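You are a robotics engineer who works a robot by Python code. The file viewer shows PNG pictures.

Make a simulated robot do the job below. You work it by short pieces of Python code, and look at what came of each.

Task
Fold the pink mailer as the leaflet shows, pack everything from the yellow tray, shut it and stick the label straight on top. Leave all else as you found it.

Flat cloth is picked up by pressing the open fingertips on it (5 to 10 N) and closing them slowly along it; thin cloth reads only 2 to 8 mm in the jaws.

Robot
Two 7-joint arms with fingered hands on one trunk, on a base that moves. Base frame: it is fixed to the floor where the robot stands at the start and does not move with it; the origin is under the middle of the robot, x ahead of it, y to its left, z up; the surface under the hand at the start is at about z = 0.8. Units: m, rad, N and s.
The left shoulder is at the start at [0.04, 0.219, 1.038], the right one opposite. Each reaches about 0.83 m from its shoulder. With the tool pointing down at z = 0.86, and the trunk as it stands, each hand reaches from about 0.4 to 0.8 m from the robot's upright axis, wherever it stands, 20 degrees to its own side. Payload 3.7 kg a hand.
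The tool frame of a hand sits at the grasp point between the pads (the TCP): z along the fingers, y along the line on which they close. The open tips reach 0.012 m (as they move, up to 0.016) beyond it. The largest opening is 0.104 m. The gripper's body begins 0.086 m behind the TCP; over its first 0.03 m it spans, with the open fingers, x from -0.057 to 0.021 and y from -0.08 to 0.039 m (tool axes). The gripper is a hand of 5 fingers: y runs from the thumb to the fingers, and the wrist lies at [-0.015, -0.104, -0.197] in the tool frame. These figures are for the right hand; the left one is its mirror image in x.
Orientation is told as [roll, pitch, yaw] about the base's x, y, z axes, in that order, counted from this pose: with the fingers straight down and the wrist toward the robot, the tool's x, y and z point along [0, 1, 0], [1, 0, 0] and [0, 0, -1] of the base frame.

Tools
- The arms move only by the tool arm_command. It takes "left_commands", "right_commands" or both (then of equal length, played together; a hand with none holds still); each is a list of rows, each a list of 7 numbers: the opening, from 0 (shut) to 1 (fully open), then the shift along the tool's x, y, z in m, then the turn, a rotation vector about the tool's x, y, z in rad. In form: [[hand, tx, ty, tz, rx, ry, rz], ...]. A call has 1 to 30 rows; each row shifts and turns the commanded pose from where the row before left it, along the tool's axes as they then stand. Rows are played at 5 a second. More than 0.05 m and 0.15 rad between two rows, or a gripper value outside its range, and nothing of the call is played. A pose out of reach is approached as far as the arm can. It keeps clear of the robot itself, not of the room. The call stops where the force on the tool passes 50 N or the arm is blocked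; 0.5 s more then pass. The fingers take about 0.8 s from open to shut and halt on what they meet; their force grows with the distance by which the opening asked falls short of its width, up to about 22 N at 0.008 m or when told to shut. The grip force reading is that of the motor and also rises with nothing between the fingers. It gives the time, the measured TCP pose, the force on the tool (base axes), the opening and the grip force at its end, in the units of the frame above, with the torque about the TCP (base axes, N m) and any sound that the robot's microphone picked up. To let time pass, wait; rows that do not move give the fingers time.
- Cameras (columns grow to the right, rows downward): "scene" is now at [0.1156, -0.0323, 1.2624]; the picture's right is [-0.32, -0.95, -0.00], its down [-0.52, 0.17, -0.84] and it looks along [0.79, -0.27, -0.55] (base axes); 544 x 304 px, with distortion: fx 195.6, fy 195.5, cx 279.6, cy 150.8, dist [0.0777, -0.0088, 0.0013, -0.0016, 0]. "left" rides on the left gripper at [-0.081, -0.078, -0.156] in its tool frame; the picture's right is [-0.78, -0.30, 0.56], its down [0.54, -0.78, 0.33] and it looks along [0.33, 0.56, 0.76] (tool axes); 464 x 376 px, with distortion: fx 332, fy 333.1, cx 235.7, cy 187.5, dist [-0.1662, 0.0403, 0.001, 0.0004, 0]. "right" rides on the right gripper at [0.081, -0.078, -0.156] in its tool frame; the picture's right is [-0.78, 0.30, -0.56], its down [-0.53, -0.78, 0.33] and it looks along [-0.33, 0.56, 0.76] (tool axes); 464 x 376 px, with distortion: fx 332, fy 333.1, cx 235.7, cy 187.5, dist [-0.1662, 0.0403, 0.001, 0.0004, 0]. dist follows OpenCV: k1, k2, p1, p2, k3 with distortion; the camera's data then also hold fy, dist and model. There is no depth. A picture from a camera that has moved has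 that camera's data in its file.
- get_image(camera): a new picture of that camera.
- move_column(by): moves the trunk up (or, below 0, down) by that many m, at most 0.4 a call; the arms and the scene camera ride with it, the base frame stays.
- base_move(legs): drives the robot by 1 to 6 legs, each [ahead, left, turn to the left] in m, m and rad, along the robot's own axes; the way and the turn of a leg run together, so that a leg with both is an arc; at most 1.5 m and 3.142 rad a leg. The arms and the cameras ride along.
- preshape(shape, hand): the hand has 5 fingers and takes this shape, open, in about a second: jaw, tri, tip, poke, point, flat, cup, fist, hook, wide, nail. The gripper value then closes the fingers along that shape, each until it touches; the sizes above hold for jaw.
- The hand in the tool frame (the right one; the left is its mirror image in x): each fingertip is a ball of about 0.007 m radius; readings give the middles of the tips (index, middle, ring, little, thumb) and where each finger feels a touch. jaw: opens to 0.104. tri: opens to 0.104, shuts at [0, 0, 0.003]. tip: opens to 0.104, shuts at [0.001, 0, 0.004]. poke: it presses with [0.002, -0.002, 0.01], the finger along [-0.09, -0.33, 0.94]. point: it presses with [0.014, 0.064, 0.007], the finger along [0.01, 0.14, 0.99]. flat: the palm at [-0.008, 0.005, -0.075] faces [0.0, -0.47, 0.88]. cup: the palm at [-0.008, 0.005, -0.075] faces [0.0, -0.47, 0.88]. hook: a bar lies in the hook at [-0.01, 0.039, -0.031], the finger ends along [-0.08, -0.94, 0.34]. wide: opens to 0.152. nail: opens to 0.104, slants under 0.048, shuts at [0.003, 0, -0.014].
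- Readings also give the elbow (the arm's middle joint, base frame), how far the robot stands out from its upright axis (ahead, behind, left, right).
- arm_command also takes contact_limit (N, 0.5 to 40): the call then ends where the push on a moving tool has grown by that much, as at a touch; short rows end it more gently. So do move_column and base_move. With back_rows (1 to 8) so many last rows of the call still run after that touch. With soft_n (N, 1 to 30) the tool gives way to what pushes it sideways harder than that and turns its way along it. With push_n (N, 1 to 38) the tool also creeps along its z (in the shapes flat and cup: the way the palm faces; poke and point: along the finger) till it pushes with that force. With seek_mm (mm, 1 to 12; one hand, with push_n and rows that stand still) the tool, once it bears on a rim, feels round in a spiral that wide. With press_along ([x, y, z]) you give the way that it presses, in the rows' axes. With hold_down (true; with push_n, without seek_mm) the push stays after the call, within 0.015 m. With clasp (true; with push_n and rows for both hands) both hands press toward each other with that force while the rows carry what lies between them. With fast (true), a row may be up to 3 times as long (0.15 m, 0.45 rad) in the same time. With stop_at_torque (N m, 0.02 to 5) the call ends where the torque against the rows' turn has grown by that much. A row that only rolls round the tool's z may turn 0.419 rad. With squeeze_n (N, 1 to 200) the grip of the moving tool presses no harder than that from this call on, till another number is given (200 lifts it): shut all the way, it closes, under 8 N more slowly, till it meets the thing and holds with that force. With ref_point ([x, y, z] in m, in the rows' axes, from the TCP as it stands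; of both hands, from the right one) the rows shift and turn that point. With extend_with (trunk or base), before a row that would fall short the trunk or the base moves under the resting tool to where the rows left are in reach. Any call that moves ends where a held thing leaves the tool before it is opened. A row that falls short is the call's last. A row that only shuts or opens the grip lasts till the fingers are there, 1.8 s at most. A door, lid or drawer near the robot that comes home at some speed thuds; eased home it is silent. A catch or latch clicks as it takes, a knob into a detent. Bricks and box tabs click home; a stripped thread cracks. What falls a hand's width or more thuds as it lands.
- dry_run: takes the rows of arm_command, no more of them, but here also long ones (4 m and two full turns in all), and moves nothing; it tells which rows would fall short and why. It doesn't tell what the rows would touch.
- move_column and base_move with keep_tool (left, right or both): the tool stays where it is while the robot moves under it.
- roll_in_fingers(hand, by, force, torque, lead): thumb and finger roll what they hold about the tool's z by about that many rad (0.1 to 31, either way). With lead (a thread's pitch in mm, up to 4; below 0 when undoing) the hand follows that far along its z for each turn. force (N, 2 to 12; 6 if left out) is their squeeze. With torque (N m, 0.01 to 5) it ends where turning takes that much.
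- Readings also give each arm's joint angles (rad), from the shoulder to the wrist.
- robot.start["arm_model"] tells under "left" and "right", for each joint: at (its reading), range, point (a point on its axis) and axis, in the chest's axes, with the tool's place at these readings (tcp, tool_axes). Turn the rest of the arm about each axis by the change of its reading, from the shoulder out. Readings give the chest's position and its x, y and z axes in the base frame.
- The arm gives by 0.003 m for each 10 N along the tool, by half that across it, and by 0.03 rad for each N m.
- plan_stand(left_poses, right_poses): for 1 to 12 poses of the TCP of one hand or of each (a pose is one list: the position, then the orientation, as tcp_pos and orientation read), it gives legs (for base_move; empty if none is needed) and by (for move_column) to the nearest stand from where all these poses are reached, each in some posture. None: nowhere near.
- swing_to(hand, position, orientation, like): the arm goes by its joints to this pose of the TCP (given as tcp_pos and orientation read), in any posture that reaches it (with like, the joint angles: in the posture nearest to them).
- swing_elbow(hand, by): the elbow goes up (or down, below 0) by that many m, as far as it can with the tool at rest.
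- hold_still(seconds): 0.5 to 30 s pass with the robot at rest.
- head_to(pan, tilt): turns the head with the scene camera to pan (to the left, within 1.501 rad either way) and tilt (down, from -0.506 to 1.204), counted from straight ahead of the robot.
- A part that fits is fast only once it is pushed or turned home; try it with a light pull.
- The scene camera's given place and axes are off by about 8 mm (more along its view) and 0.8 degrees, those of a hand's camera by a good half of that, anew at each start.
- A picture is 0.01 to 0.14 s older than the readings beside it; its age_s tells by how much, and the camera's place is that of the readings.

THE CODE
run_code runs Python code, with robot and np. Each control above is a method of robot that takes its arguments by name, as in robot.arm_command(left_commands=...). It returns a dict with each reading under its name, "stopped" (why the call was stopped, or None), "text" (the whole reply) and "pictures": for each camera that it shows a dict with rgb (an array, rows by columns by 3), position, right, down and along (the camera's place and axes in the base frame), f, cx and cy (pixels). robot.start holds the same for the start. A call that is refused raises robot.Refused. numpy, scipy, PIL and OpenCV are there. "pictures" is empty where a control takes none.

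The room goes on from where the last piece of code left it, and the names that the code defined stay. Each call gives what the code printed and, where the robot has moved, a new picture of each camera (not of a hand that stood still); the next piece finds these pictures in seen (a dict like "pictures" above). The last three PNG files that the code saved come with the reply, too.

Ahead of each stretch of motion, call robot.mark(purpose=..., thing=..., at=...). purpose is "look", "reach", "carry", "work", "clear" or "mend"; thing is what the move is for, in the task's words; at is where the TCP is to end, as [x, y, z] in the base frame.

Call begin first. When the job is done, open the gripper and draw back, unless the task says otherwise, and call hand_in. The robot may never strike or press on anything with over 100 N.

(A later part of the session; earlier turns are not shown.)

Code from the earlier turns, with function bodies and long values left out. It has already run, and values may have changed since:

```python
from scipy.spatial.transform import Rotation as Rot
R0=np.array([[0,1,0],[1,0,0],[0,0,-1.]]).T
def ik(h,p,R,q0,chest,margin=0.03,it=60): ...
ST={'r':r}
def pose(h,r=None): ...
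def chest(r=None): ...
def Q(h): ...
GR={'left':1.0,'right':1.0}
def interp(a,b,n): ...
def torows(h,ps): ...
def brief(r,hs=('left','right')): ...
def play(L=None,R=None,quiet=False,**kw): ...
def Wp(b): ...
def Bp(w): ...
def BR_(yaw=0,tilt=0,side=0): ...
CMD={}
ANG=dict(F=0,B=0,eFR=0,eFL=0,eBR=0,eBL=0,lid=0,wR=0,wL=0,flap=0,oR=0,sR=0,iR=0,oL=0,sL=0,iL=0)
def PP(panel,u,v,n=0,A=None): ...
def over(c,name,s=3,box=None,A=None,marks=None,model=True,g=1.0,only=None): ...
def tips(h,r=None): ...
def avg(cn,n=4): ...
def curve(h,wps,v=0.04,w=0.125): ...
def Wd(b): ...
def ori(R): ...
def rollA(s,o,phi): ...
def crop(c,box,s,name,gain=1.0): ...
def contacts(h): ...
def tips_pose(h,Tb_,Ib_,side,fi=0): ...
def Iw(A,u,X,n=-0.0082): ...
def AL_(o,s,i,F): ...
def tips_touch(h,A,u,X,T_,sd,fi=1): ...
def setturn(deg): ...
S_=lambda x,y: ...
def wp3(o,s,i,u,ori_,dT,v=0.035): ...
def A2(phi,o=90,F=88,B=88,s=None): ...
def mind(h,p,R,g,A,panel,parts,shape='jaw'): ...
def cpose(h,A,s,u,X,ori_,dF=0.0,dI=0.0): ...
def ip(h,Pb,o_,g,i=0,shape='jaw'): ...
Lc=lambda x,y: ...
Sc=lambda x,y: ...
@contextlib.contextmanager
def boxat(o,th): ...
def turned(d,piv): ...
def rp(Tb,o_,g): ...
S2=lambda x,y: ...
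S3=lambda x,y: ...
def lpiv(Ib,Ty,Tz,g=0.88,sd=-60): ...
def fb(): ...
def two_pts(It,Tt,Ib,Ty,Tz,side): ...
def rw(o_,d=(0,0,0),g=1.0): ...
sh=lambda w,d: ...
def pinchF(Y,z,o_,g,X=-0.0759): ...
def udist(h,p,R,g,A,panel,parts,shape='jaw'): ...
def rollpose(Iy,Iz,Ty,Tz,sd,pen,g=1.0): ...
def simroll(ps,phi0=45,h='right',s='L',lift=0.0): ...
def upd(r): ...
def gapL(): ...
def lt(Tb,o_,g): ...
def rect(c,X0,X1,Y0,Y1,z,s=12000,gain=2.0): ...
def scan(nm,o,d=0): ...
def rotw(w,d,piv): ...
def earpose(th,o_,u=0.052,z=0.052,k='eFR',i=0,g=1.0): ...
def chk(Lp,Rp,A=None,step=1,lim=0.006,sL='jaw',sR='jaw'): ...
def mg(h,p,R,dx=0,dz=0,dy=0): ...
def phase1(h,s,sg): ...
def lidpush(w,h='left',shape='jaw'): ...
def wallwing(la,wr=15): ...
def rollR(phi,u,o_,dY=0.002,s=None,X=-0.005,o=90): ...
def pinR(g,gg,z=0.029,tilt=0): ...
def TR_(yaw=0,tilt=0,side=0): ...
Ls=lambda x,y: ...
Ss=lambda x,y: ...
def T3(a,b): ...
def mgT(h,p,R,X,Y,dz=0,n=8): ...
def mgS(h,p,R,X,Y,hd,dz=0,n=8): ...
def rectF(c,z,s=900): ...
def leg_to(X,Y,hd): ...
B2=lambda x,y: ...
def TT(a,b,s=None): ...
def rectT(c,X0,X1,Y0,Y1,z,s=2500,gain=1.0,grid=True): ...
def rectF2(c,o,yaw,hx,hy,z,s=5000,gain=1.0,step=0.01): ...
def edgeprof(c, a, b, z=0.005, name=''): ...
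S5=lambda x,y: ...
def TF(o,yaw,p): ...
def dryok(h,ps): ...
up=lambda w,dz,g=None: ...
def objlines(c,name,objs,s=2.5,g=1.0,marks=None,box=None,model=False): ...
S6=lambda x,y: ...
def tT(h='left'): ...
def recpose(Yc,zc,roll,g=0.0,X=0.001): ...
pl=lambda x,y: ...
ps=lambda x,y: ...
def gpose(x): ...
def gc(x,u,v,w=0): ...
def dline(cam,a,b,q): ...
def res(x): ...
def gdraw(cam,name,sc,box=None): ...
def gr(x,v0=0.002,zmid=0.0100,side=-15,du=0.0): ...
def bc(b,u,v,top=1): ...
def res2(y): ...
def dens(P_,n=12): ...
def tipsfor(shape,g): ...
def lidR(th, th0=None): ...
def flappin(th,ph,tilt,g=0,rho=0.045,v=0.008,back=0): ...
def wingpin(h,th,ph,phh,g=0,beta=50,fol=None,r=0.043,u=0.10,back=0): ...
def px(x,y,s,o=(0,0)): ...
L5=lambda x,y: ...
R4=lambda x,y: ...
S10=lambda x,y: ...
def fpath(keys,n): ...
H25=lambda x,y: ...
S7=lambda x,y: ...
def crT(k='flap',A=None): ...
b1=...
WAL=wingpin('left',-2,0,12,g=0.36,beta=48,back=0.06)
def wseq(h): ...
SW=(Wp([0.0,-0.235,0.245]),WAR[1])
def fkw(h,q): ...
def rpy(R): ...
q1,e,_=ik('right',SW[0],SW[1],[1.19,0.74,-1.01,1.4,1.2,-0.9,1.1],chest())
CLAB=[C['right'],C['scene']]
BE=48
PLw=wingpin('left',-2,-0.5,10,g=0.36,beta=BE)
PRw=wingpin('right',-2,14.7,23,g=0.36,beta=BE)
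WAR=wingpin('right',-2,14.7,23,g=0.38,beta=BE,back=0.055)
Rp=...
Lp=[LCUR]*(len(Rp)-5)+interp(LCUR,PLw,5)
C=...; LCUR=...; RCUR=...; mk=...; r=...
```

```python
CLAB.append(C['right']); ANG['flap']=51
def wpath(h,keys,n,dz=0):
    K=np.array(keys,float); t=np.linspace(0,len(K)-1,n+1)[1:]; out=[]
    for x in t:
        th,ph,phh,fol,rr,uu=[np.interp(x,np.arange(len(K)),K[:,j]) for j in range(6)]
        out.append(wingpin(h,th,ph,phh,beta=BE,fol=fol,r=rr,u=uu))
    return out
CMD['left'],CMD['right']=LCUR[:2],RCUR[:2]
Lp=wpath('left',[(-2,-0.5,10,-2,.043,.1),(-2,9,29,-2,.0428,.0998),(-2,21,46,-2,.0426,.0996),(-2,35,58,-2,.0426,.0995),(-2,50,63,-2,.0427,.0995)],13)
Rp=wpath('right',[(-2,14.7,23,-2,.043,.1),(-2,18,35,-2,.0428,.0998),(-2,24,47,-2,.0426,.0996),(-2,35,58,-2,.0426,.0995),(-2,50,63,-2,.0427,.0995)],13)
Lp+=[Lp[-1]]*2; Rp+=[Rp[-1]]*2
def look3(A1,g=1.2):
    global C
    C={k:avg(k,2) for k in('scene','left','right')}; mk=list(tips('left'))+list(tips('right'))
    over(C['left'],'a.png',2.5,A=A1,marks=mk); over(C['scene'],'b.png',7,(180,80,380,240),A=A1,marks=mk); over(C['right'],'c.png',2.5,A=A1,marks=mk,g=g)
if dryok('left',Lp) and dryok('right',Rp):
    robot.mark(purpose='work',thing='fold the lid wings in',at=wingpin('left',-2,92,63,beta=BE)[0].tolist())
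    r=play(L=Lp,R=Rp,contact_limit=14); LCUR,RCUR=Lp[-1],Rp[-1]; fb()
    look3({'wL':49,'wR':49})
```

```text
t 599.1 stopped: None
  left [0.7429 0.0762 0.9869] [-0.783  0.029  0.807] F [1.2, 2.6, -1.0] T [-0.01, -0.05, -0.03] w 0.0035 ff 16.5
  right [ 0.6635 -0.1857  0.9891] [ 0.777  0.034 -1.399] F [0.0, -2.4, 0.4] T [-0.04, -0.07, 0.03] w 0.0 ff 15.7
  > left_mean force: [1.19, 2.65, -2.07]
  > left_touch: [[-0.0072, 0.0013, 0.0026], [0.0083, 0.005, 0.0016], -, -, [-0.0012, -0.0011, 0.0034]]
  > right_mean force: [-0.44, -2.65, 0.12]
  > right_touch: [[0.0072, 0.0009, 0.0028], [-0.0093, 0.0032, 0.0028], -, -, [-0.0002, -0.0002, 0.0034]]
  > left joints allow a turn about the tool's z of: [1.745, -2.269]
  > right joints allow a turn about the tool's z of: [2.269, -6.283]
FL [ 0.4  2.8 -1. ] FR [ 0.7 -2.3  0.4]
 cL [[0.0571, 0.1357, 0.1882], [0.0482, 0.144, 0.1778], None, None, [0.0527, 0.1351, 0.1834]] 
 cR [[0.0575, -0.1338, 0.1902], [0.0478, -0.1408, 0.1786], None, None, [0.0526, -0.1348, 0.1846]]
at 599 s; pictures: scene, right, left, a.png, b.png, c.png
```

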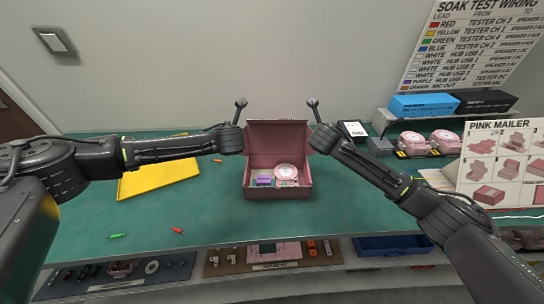

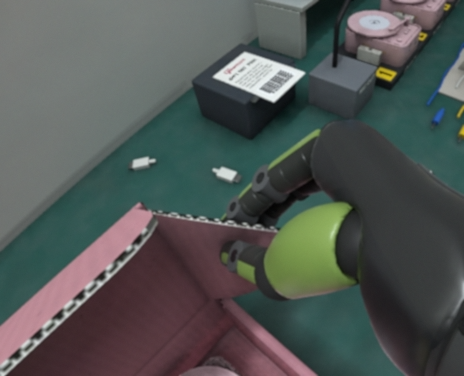

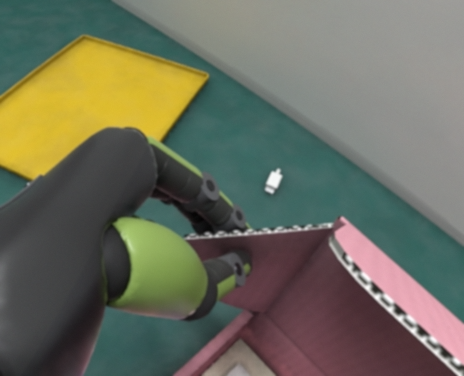

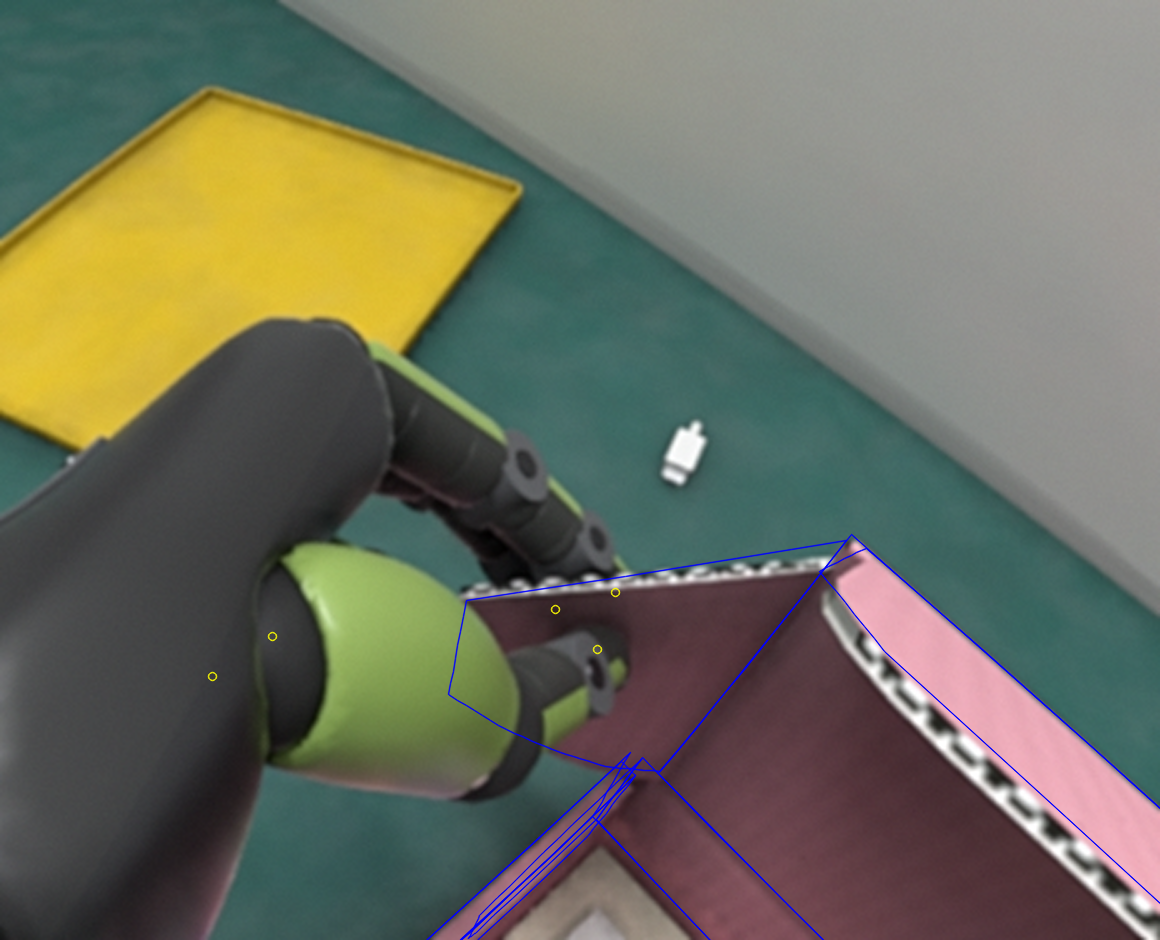

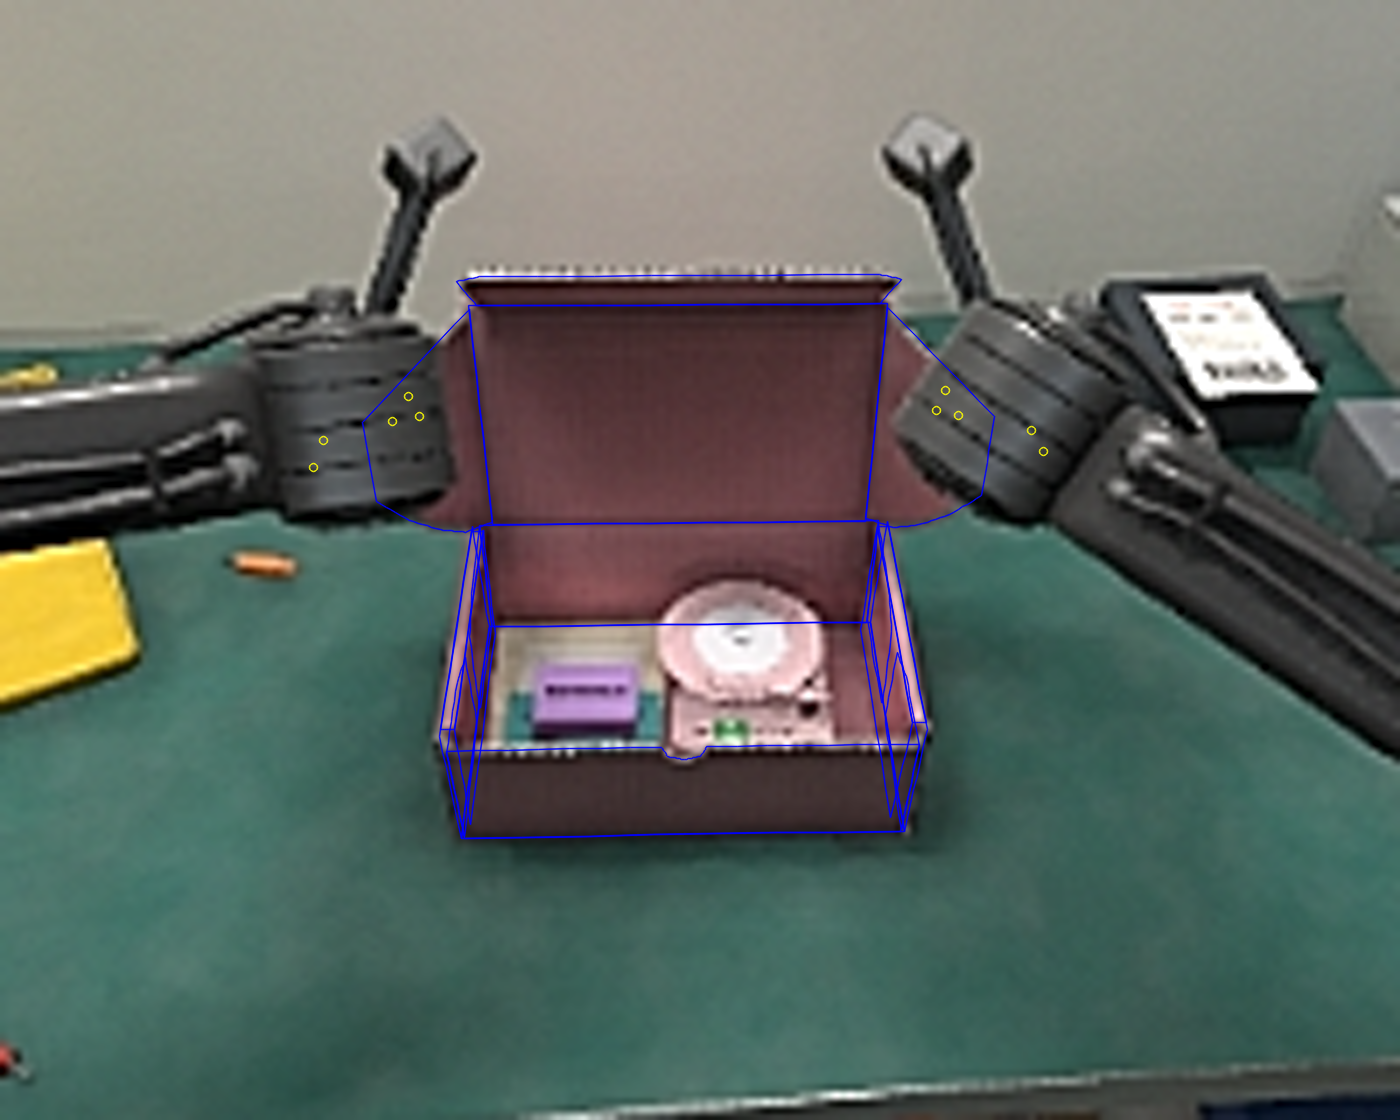

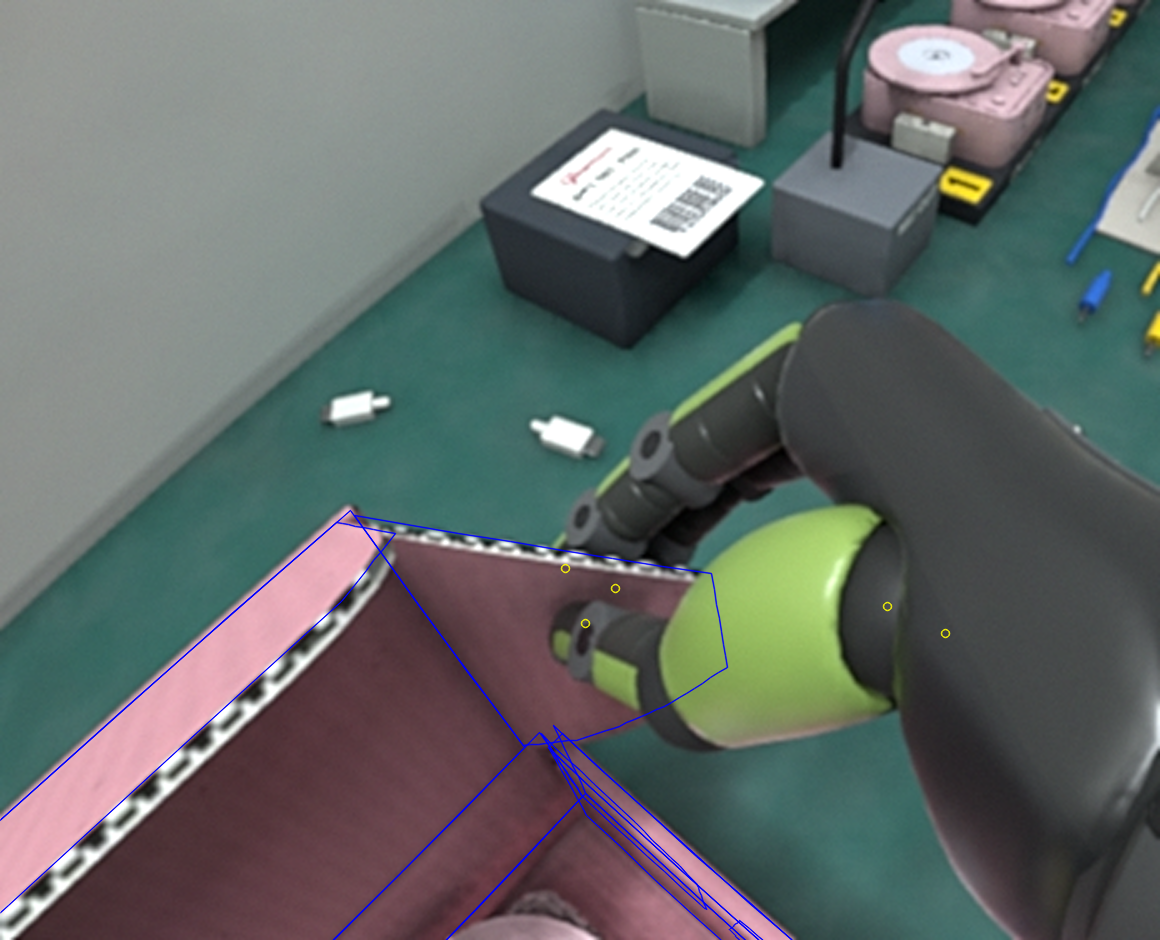

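```python
CLAB.append(C['right']); CLAB.append(C['scene'])
CMD['left'],CMD['right']=LCUR[:2],RCUR[:2]
Lp=wpath('left',[(-2,50,63,-2,.0427,.0995),(-2,72,64,-2,.0428,.0988),(-2,94,64,-2,.043,.0985)],8)
Rp=wpath('right',[(-2,50,63,-2,.0427,.0995),(-2,72,64,-2,.0428,.099),(-2,94,64,-2,.043,.0987)],8)
Lp+=[Lp[-1]]*2; Rp+=[Rp[-1]]*2
t=robot.dry_run(left_commands=torows('left',Lp),right_commands=torows('right',Rp))['text']; print(t[:300])
if 'fall short' not in t:
    r=play(L=Lp,R=Rp,contact_limit=12,squeeze_n=7); LCUR,RCUR=Lp[-1],Rp[-1]; fb()
    print(r['left_fingertips'],r['right_fingertips'])
    look3({'wL':92,'wR':92})
```

```text
every row is in reach
left fingertips at the last pose, as now bent (base frame): [[0.734, 0.047, 0.991], [0.727, 0.058, 0.981], [0.675, 0.09, 1.017], [0.665, 0.096, 1.012], [0.721, 0.043, 0.987]]
right fingertips at the last pose, as now bent (base frame): [[0.672, -0.156, 0.991], [0.661, -0.16, 0.
  off right [-0.0027 -0.0037  0.0005] 0.009
t 601.5 stopped: None
  left [0.724  0.0507 0.9884] [-0.782  0.026  0.833] F [1.4, 5.0, 0.7] T [-0.04, -0.02, 0.15] w 0.0033 ff 7.1
  right [ 0.6599 -0.1568  0.9886] [ 0.776  0.032 -1.423] F [-1.7, -6.7, 1.0] T [-0.01, 0.05, -0.23] w 0.0 ff 6.6
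  > left_mean force: [0.33, 4.78, 1.05]
  > left_touch: [[-0.0097, 0.0052, 0.0064], -, -, -, [-0.0001, -0.0033, 0.0006]]
  > right_mean force: [-1.21, -7.02, 0.72]
  > right_touch: [[0.0111, 0.0063, 0.0076], [-0.0056, 0.0023, 0.0097], -, -, [0.0013, -0.0112, -0.02]]
  > left joints allow a turn about the tool's z of: [1.92, -2.094]
  > right joints allow a turn about the tool's z of: [2.094, -6.283]
FL [-0.1  5.2  0.7] FR [ 0.3 -6.9  1. ]
 cL [[0.0522, 0.1076, 0.1886], None, None, None, [0.0387, 0.1045, 0.1862]] 
 cR [[0.0535, -0.1095, 0.1888], [0.0422, -0.11, 0.1758], None, None, [0.0224, -0.1054, 0.2022]]
[[-0.0086, 0.0092, 0.0055], [0.0094, 0.0061, 0.0012], [0.0248, -0.0036, -0.0661], [0.038, -0.0058, -0.0701], [-0.0017, -0.0088, 0.0031]] [[0.0096, 0.0103, 0.0049], [-0.0095, 0.0061, 0.0036], [-0.0253, -0.0043, -0.0659], [-0.0364, -0.0055, -0.0713], [0.0033, -0.0077, 0.0029]]
at 601 s; pictures: scene, right, left, a.png, b.png, c.png
```

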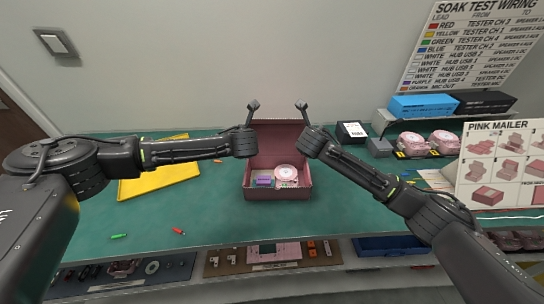

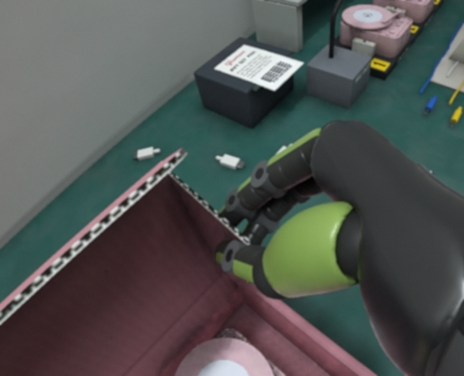

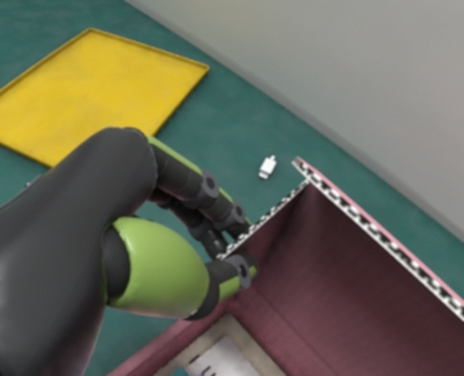

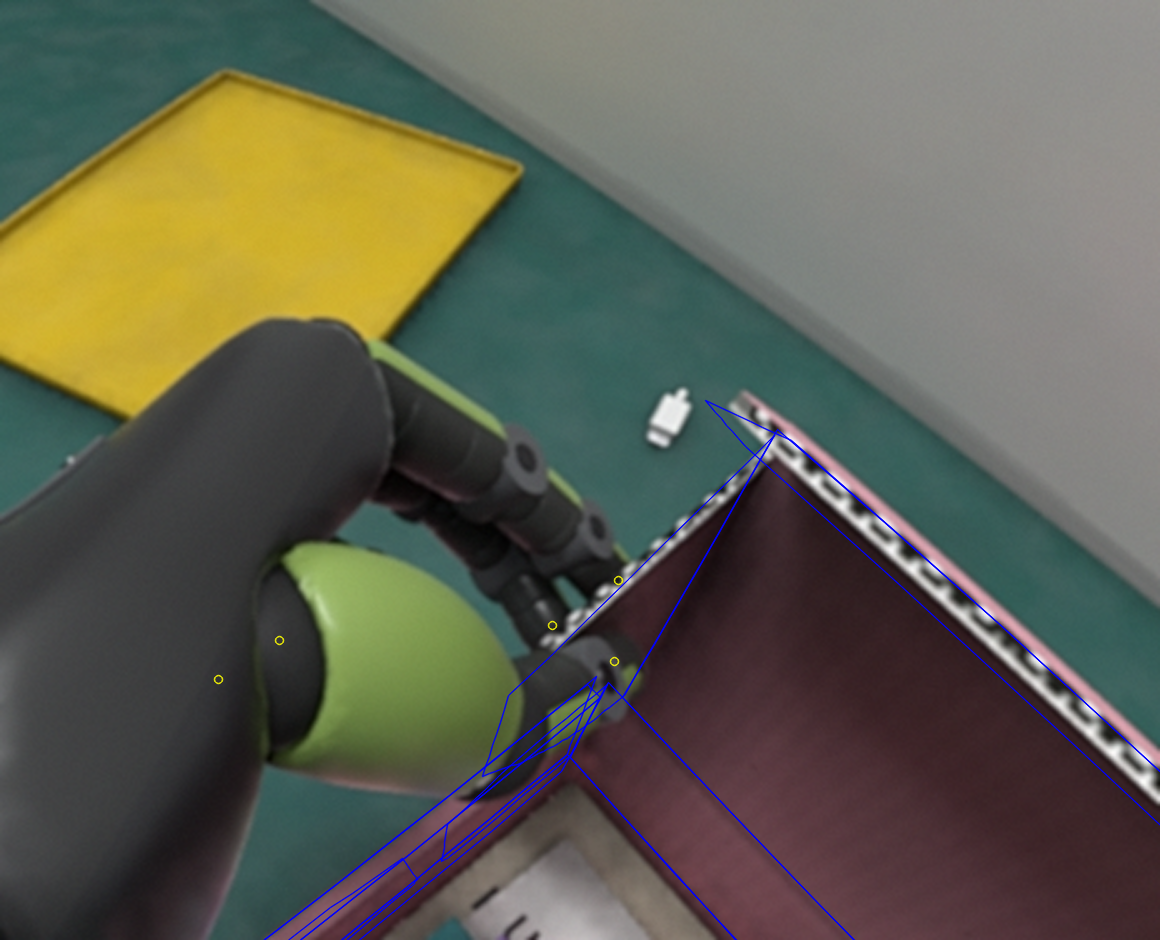

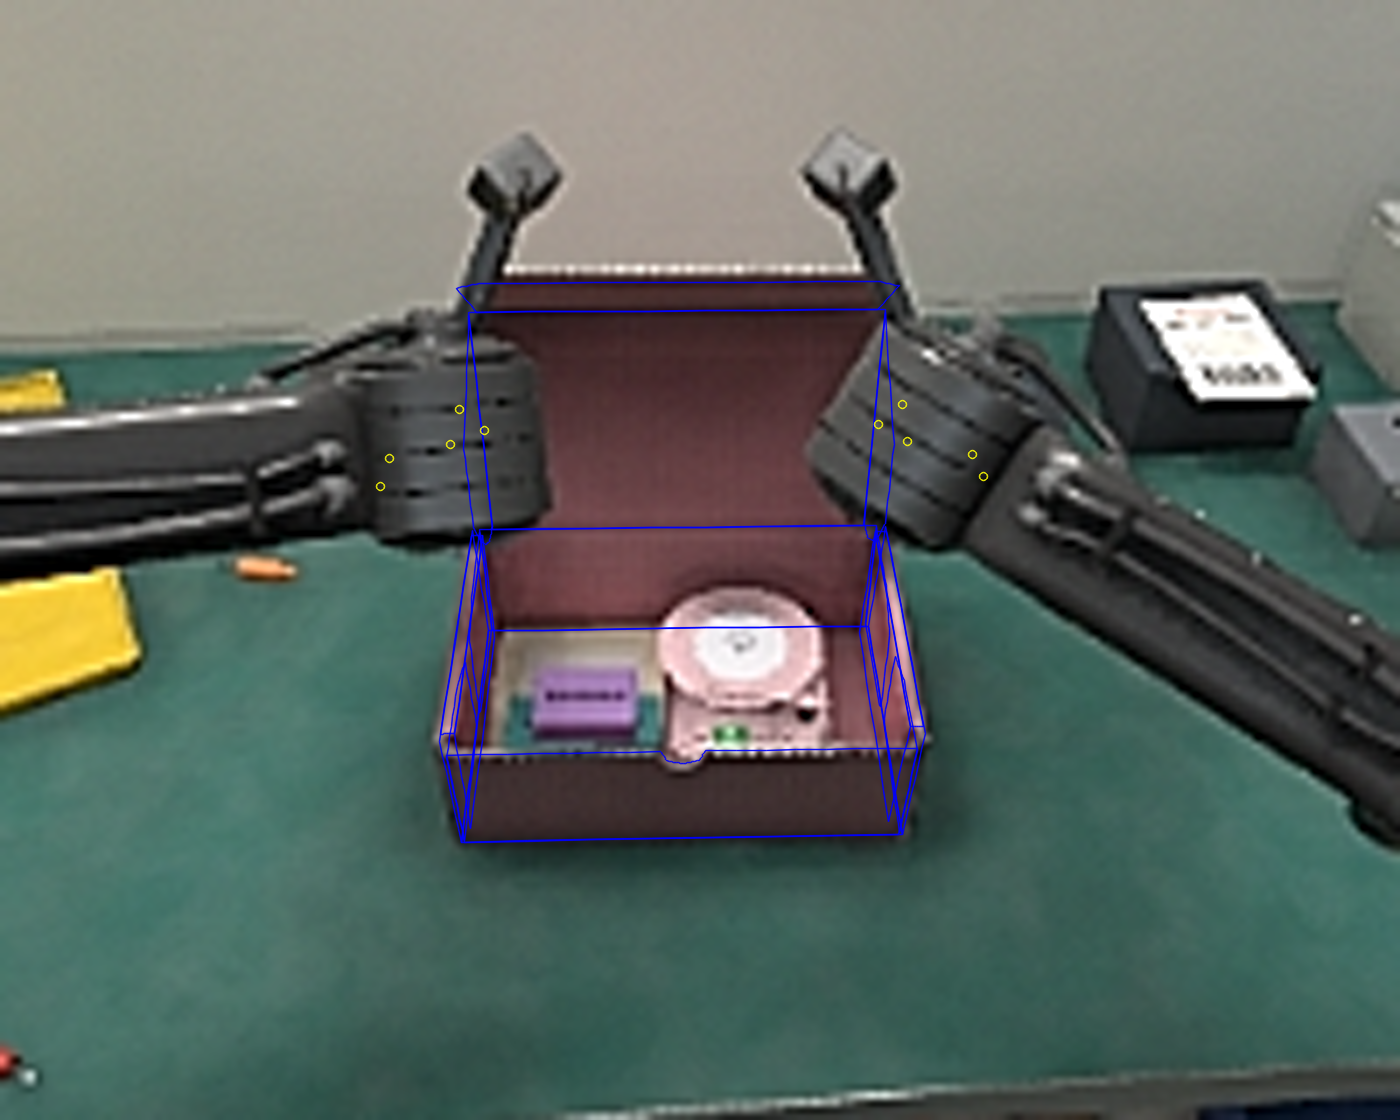

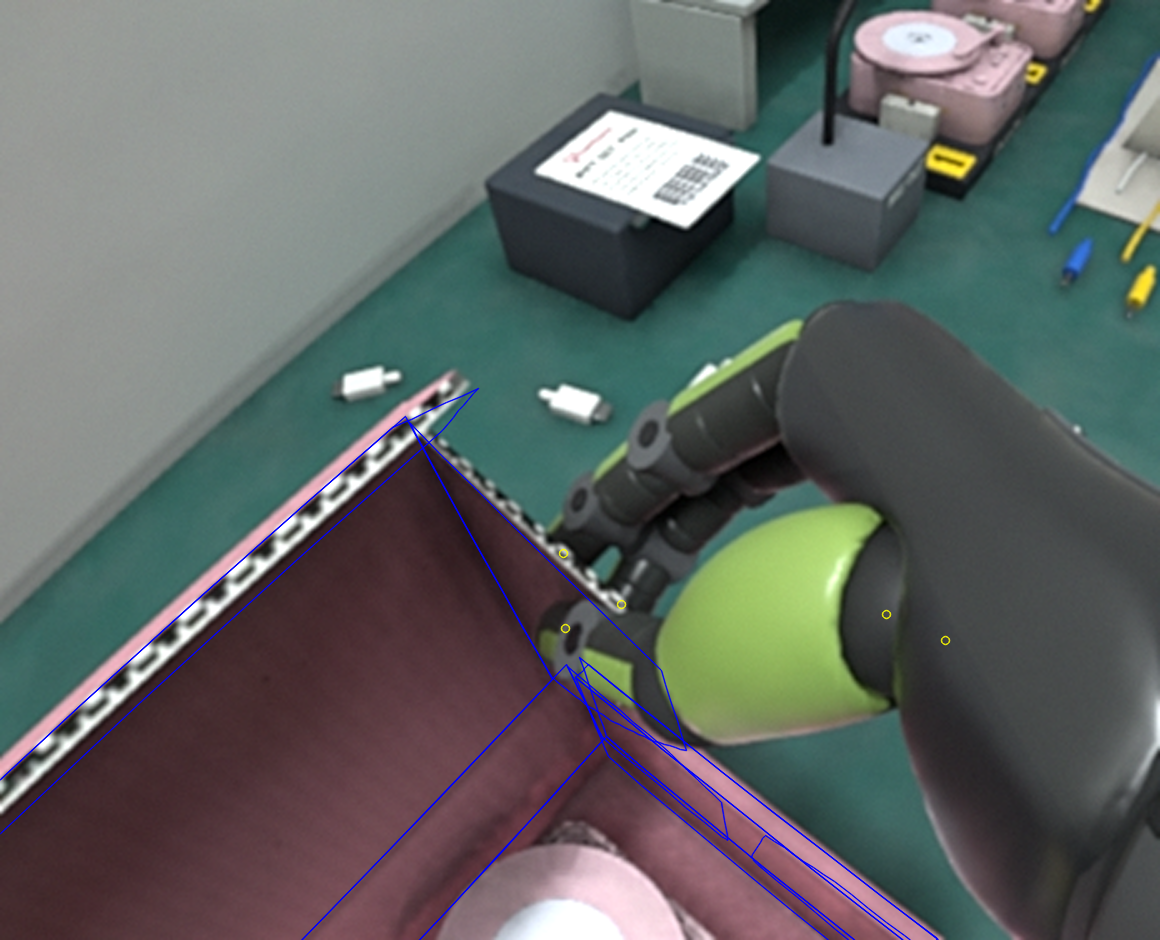

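```python
CLAB.append(C['right'])
CMD['left'],CMD['right']=LCUR[:2],RCUR[:2]
Lp=wpath('left',[(-2,94,64,-2,.043,.0985),(10,94.5,64,6,.043,.0978),(26,94.5,64,16,.043,.0975)],9)
Rp=wpath('right',[(-2,94,64,-2,.043,.0987),(10,95.5,64,6,.043,.098),(26,95.5,64,16,.043,.0977)],9)
Lp+=[Lp[-1]]*2; Rp+=[Rp[-1]]*2
t=robot.dry_run(left_commands=torows('left',Lp),right_commands=torows('right',Rp))['text']; print(t[:100])
if 'fall short' not in t:
    robot.mark(purpose='work',thing='shut the lid with its wings inside',at=wingpin('left',48,94,64,beta=BE,fol=29)[0].tolist())
    r=play(L=Lp,R=Rp,contact_limit=10); LCUR,RCUR=Lp[-1],Rp[-1]; fb()
    look3({'wL':91,'wR':91,'lid':25})
```

```text
every row is in reach
left fingertips at the last pose, as now bent (base frame): [[0.694, 0.061, 0.
  off left [0.0012 0.0029 0.0037] 0.013
  off right [-0.0022 -0.0025  0.0037] 0.016
t 604.2 stopped: None
  left [0.6834 0.0633 0.9611] [-1.072 -0.107  0.84 ] F [1.8, 4.8, 2.2] T [-0.09, -0.06, 0.12] w 0.0045 ff 7.2
  right [ 0.6191 -0.1418  0.9613] [ 1.068 -0.099 -1.437] F [-2.9, -6.5, 3.2] T [0.03, -0.12, -0.24] w 0.0022 ff 7.4
  > left_mean force: [1.27, 5.16, 2.89]
  > left_touch: [[-0.0107, 0.005, 0.0055], -, -, -, [0.0012, -0.0031, 0.0013]]
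  > right_mean force: [-2.82, -6.47, 4.0]
  > right_touch: [[0.0115, 0.0073, 0.0056], [-0.0049, 0.0024, 0.0084], -, -, [-0.0017, -0.0025, -0.0007]]
  > left joints allow a turn about the tool's z of: [3.491, -1.92]
  > right joints allow a turn about the tool's z of: [1.92, -3.491]
FL [0.3 5.1 2.2] FR [-0.9 -7.1  3.2]
 cL [[0.0079, 0.1076, 0.1664], None, None, None, [-0.0036, 0.1051, 0.1572]] 
 cR [[0.0076, -0.1086, 0.1674], [0.0013, -0.1078, 0.1513], None, None, [-0.0069, -0.1054, 0.158]]
at 604 s; pictures: scene, right, left, a.png, b.png, c.png
```

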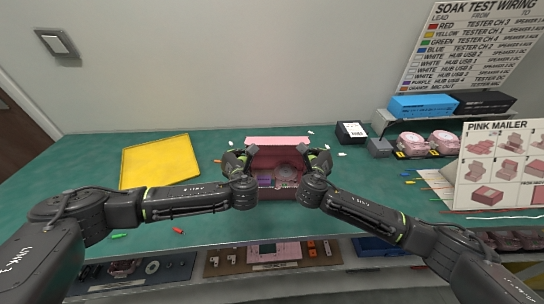

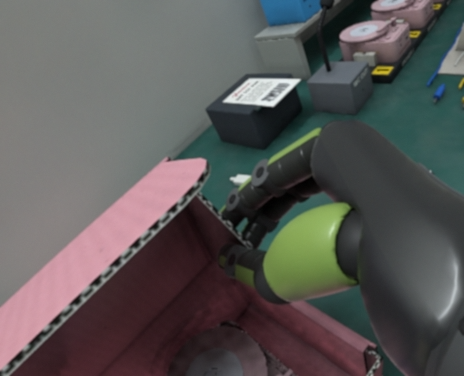

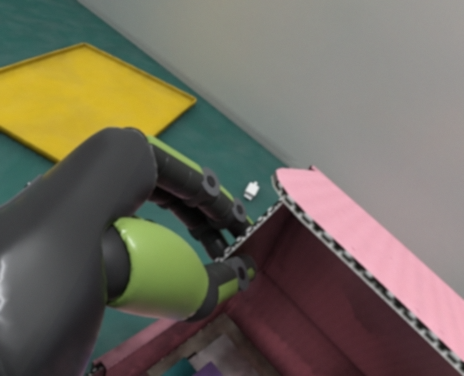

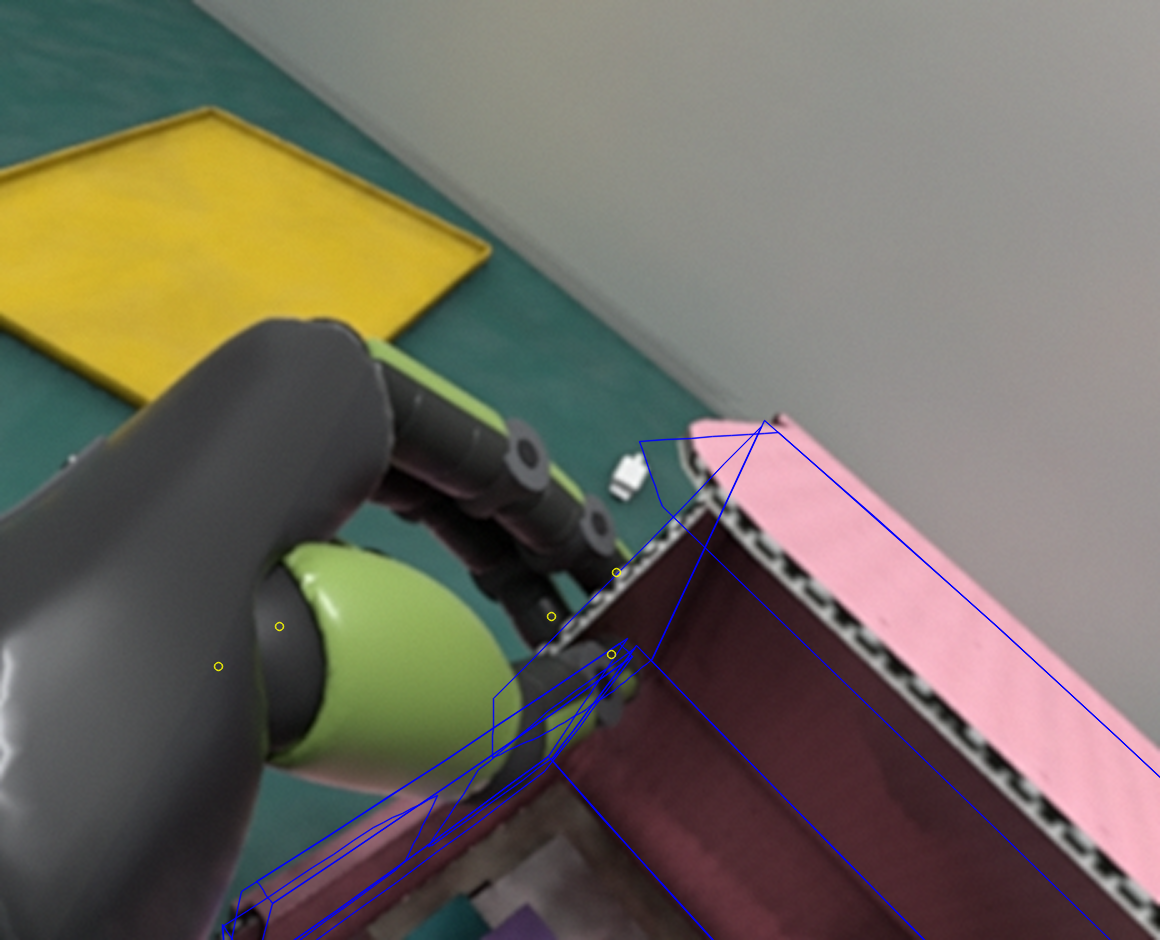

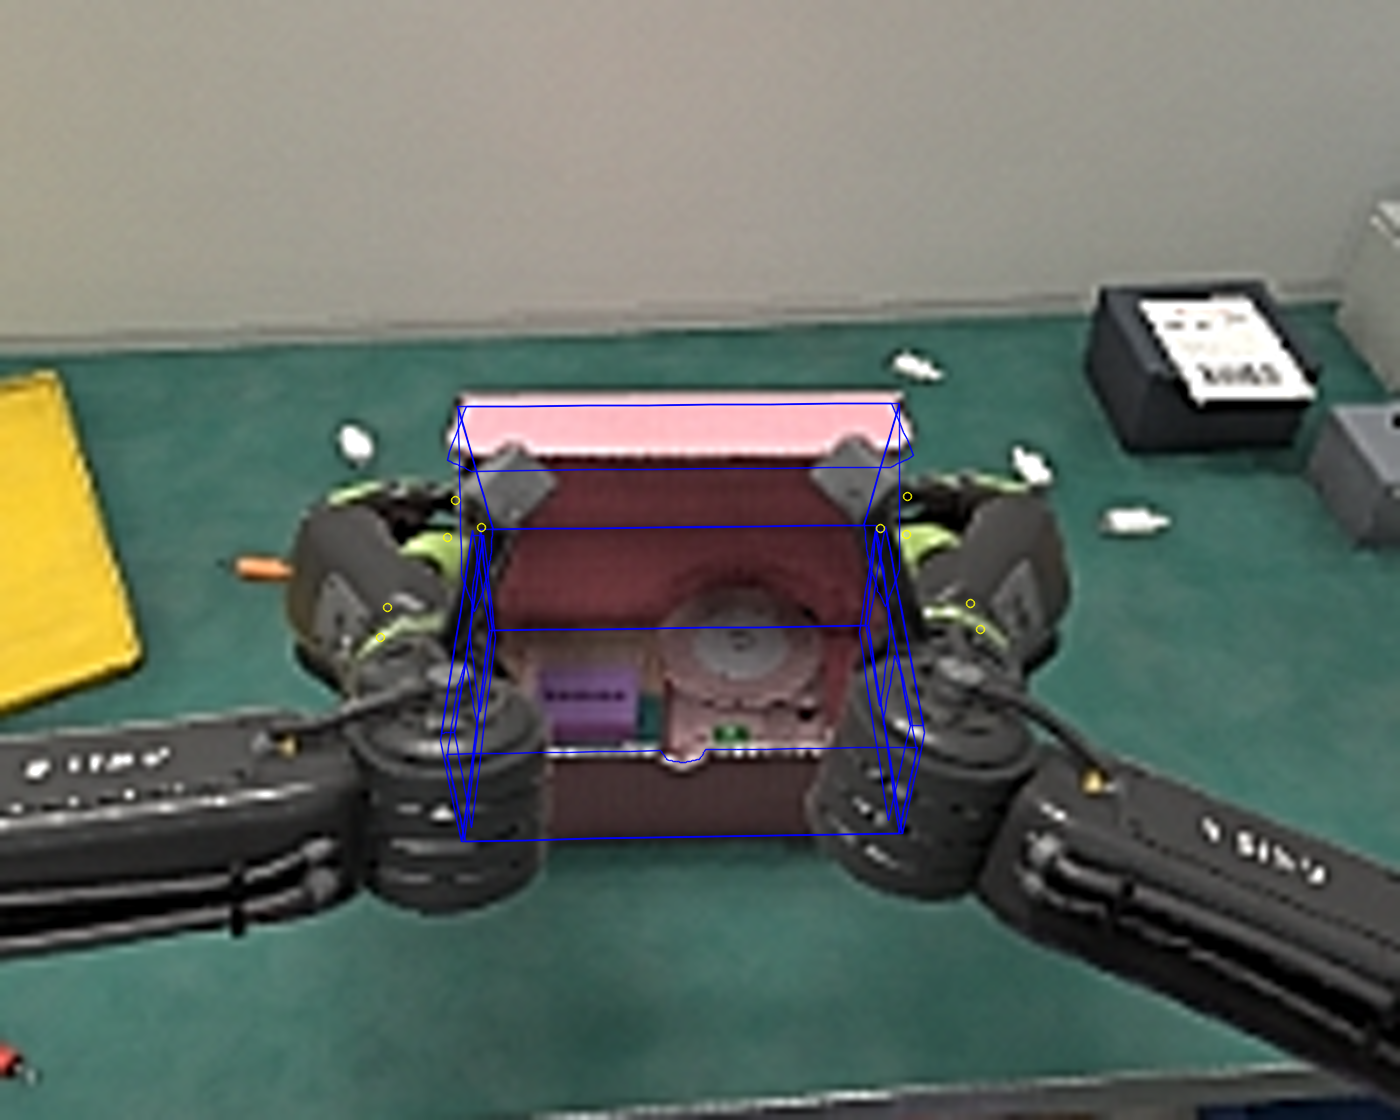

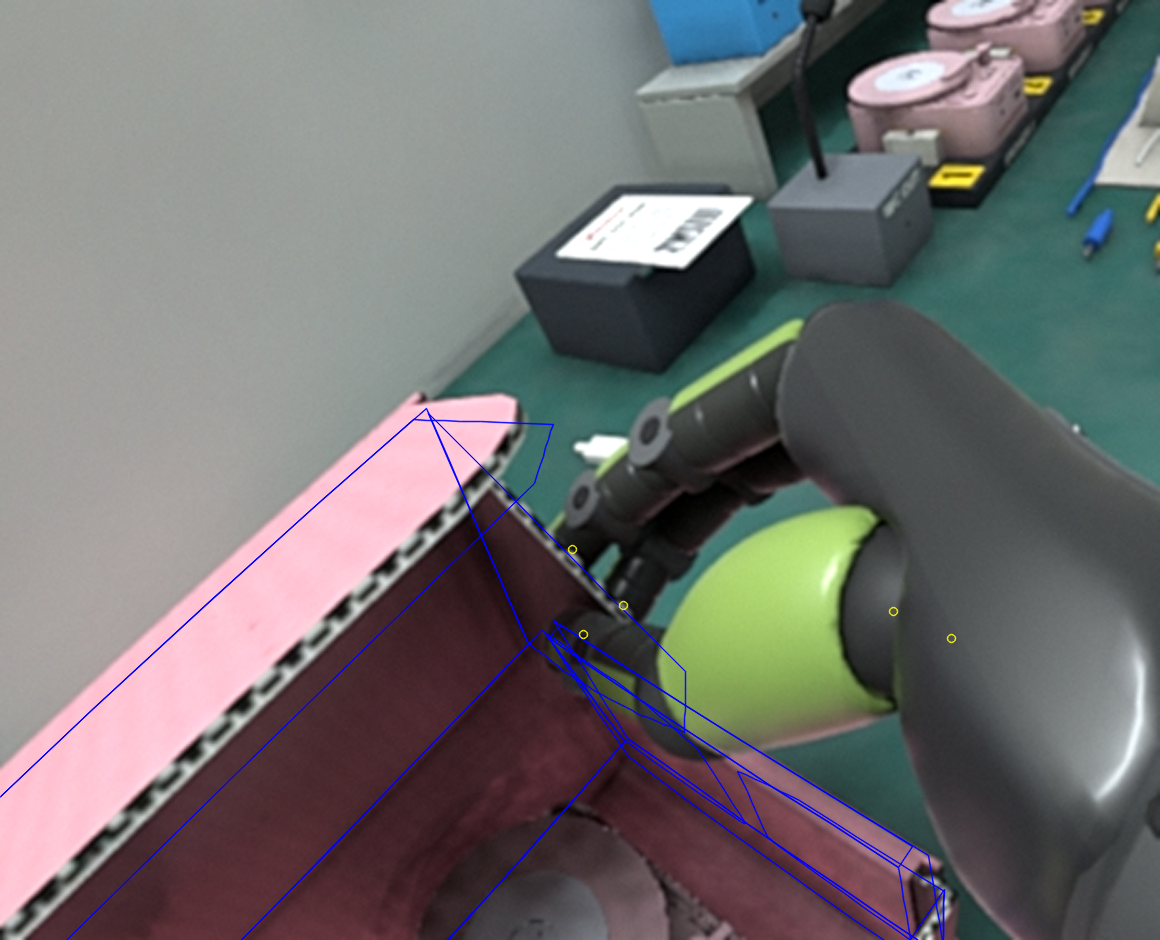

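```python
CLAB.append(C['right'])
def lidT():
    r=ST['r']; tot=0; c0=PP('lid',0,0)
    for h in('left','right'):
        F=np.array(r.get(h+'_mean force',r[h+'_force'])); tot+=(np.array(r[h+'_torque'])+np.cross(pose(h)[0]-c0,F))@Wd([0,1,0])
    return round(tot,3)
print(lidT())
CMD['left'],CMD['right']=LCUR[:2],RCUR[:2]
Lp=wpath('left',[(26,94.5,64,16,.043,.0975),(38,94.5,64,23,.043,.098),(50,94.5,64,30,.043,.0985)],8)
Rp=wpath('right',[(26,95.5,64,16,.043,.0977),(38,95.5,64,23,.043,.0982),(50,95.5,64,30,.043,.0987)],8)
Lp+=[Lp[-1]]*2; Rp+=[Rp[-1]]*2
t=robot.dry_run(left_commands=torows('left',Lp),right_commands=torows('right',Rp))['text']; print(t[:100])
if 'fall short' not in t:
    r=play(L=Lp,R=Rp,contact_limit=5); LCUR,RCUR=Lp[-1],Rp[-1]; fb(); print(lidT())
    look3({'wL':91,'wR':91,'lid':47,'flap':47})
```

```text
0.294
every row is in reach
left fingertips at the last pose, as now bent (base frame): [[0.67, 0.068, 0.9
  off left [-0.001  0.003  0.002] 0.014
  off right [-0.0027 -0.0016  0.0029] 0.012
t 606.6 stopped: None
  left [0.6589 0.0702 0.921 ] [-1.297 -0.205  0.879] F [-0.5, 4.4, 2.7] T [-0.08, -0.08, 0.12] w 0.005 ff 7.2
  right [ 0.5962 -0.1341  0.9221] [ 1.292 -0.201 -1.469] F [-5.1, -4.4, 3.2] T [0.05, -0.14, -0.17] w 0.0022 ff 7.2
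  > left_mean force: [0.2, 4.68, 2.73]
  > left_touch: [[-0.0111, 0.0045, 0.006], -, -, -, [0.0004, -0.0053, -0.0013]]
  > right_mean force: [-5.2, -4.91, 3.02]
  > right_touch: [[0.0107, 0.0062, 0.0054], [-0.0054, 0.0012, 0.0088], -, -, [-0.0023, -0.0058, -0.0035]]
  > left joints allow a turn about the tool's z of: [6.109, -1.92]
  > right joints allow a turn about the tool's z of: [1.92, -6.109]
FL [-1.8  4.1  2.7] FR [-3.6 -5.7  3.2]
 cL [[-0.0192, 0.1064, 0.1289], None, None, None, [-0.0316, 0.1031, 0.118]] 
 cR [[-0.0196, -0.1072, 0.13], [-0.0213, -0.1061, 0.113], None, None, [-0.0345, -0.1029, 0.1178]]
0.219
at 607 s; pictures: scene, right, left, a.png, b.png, c.png
```

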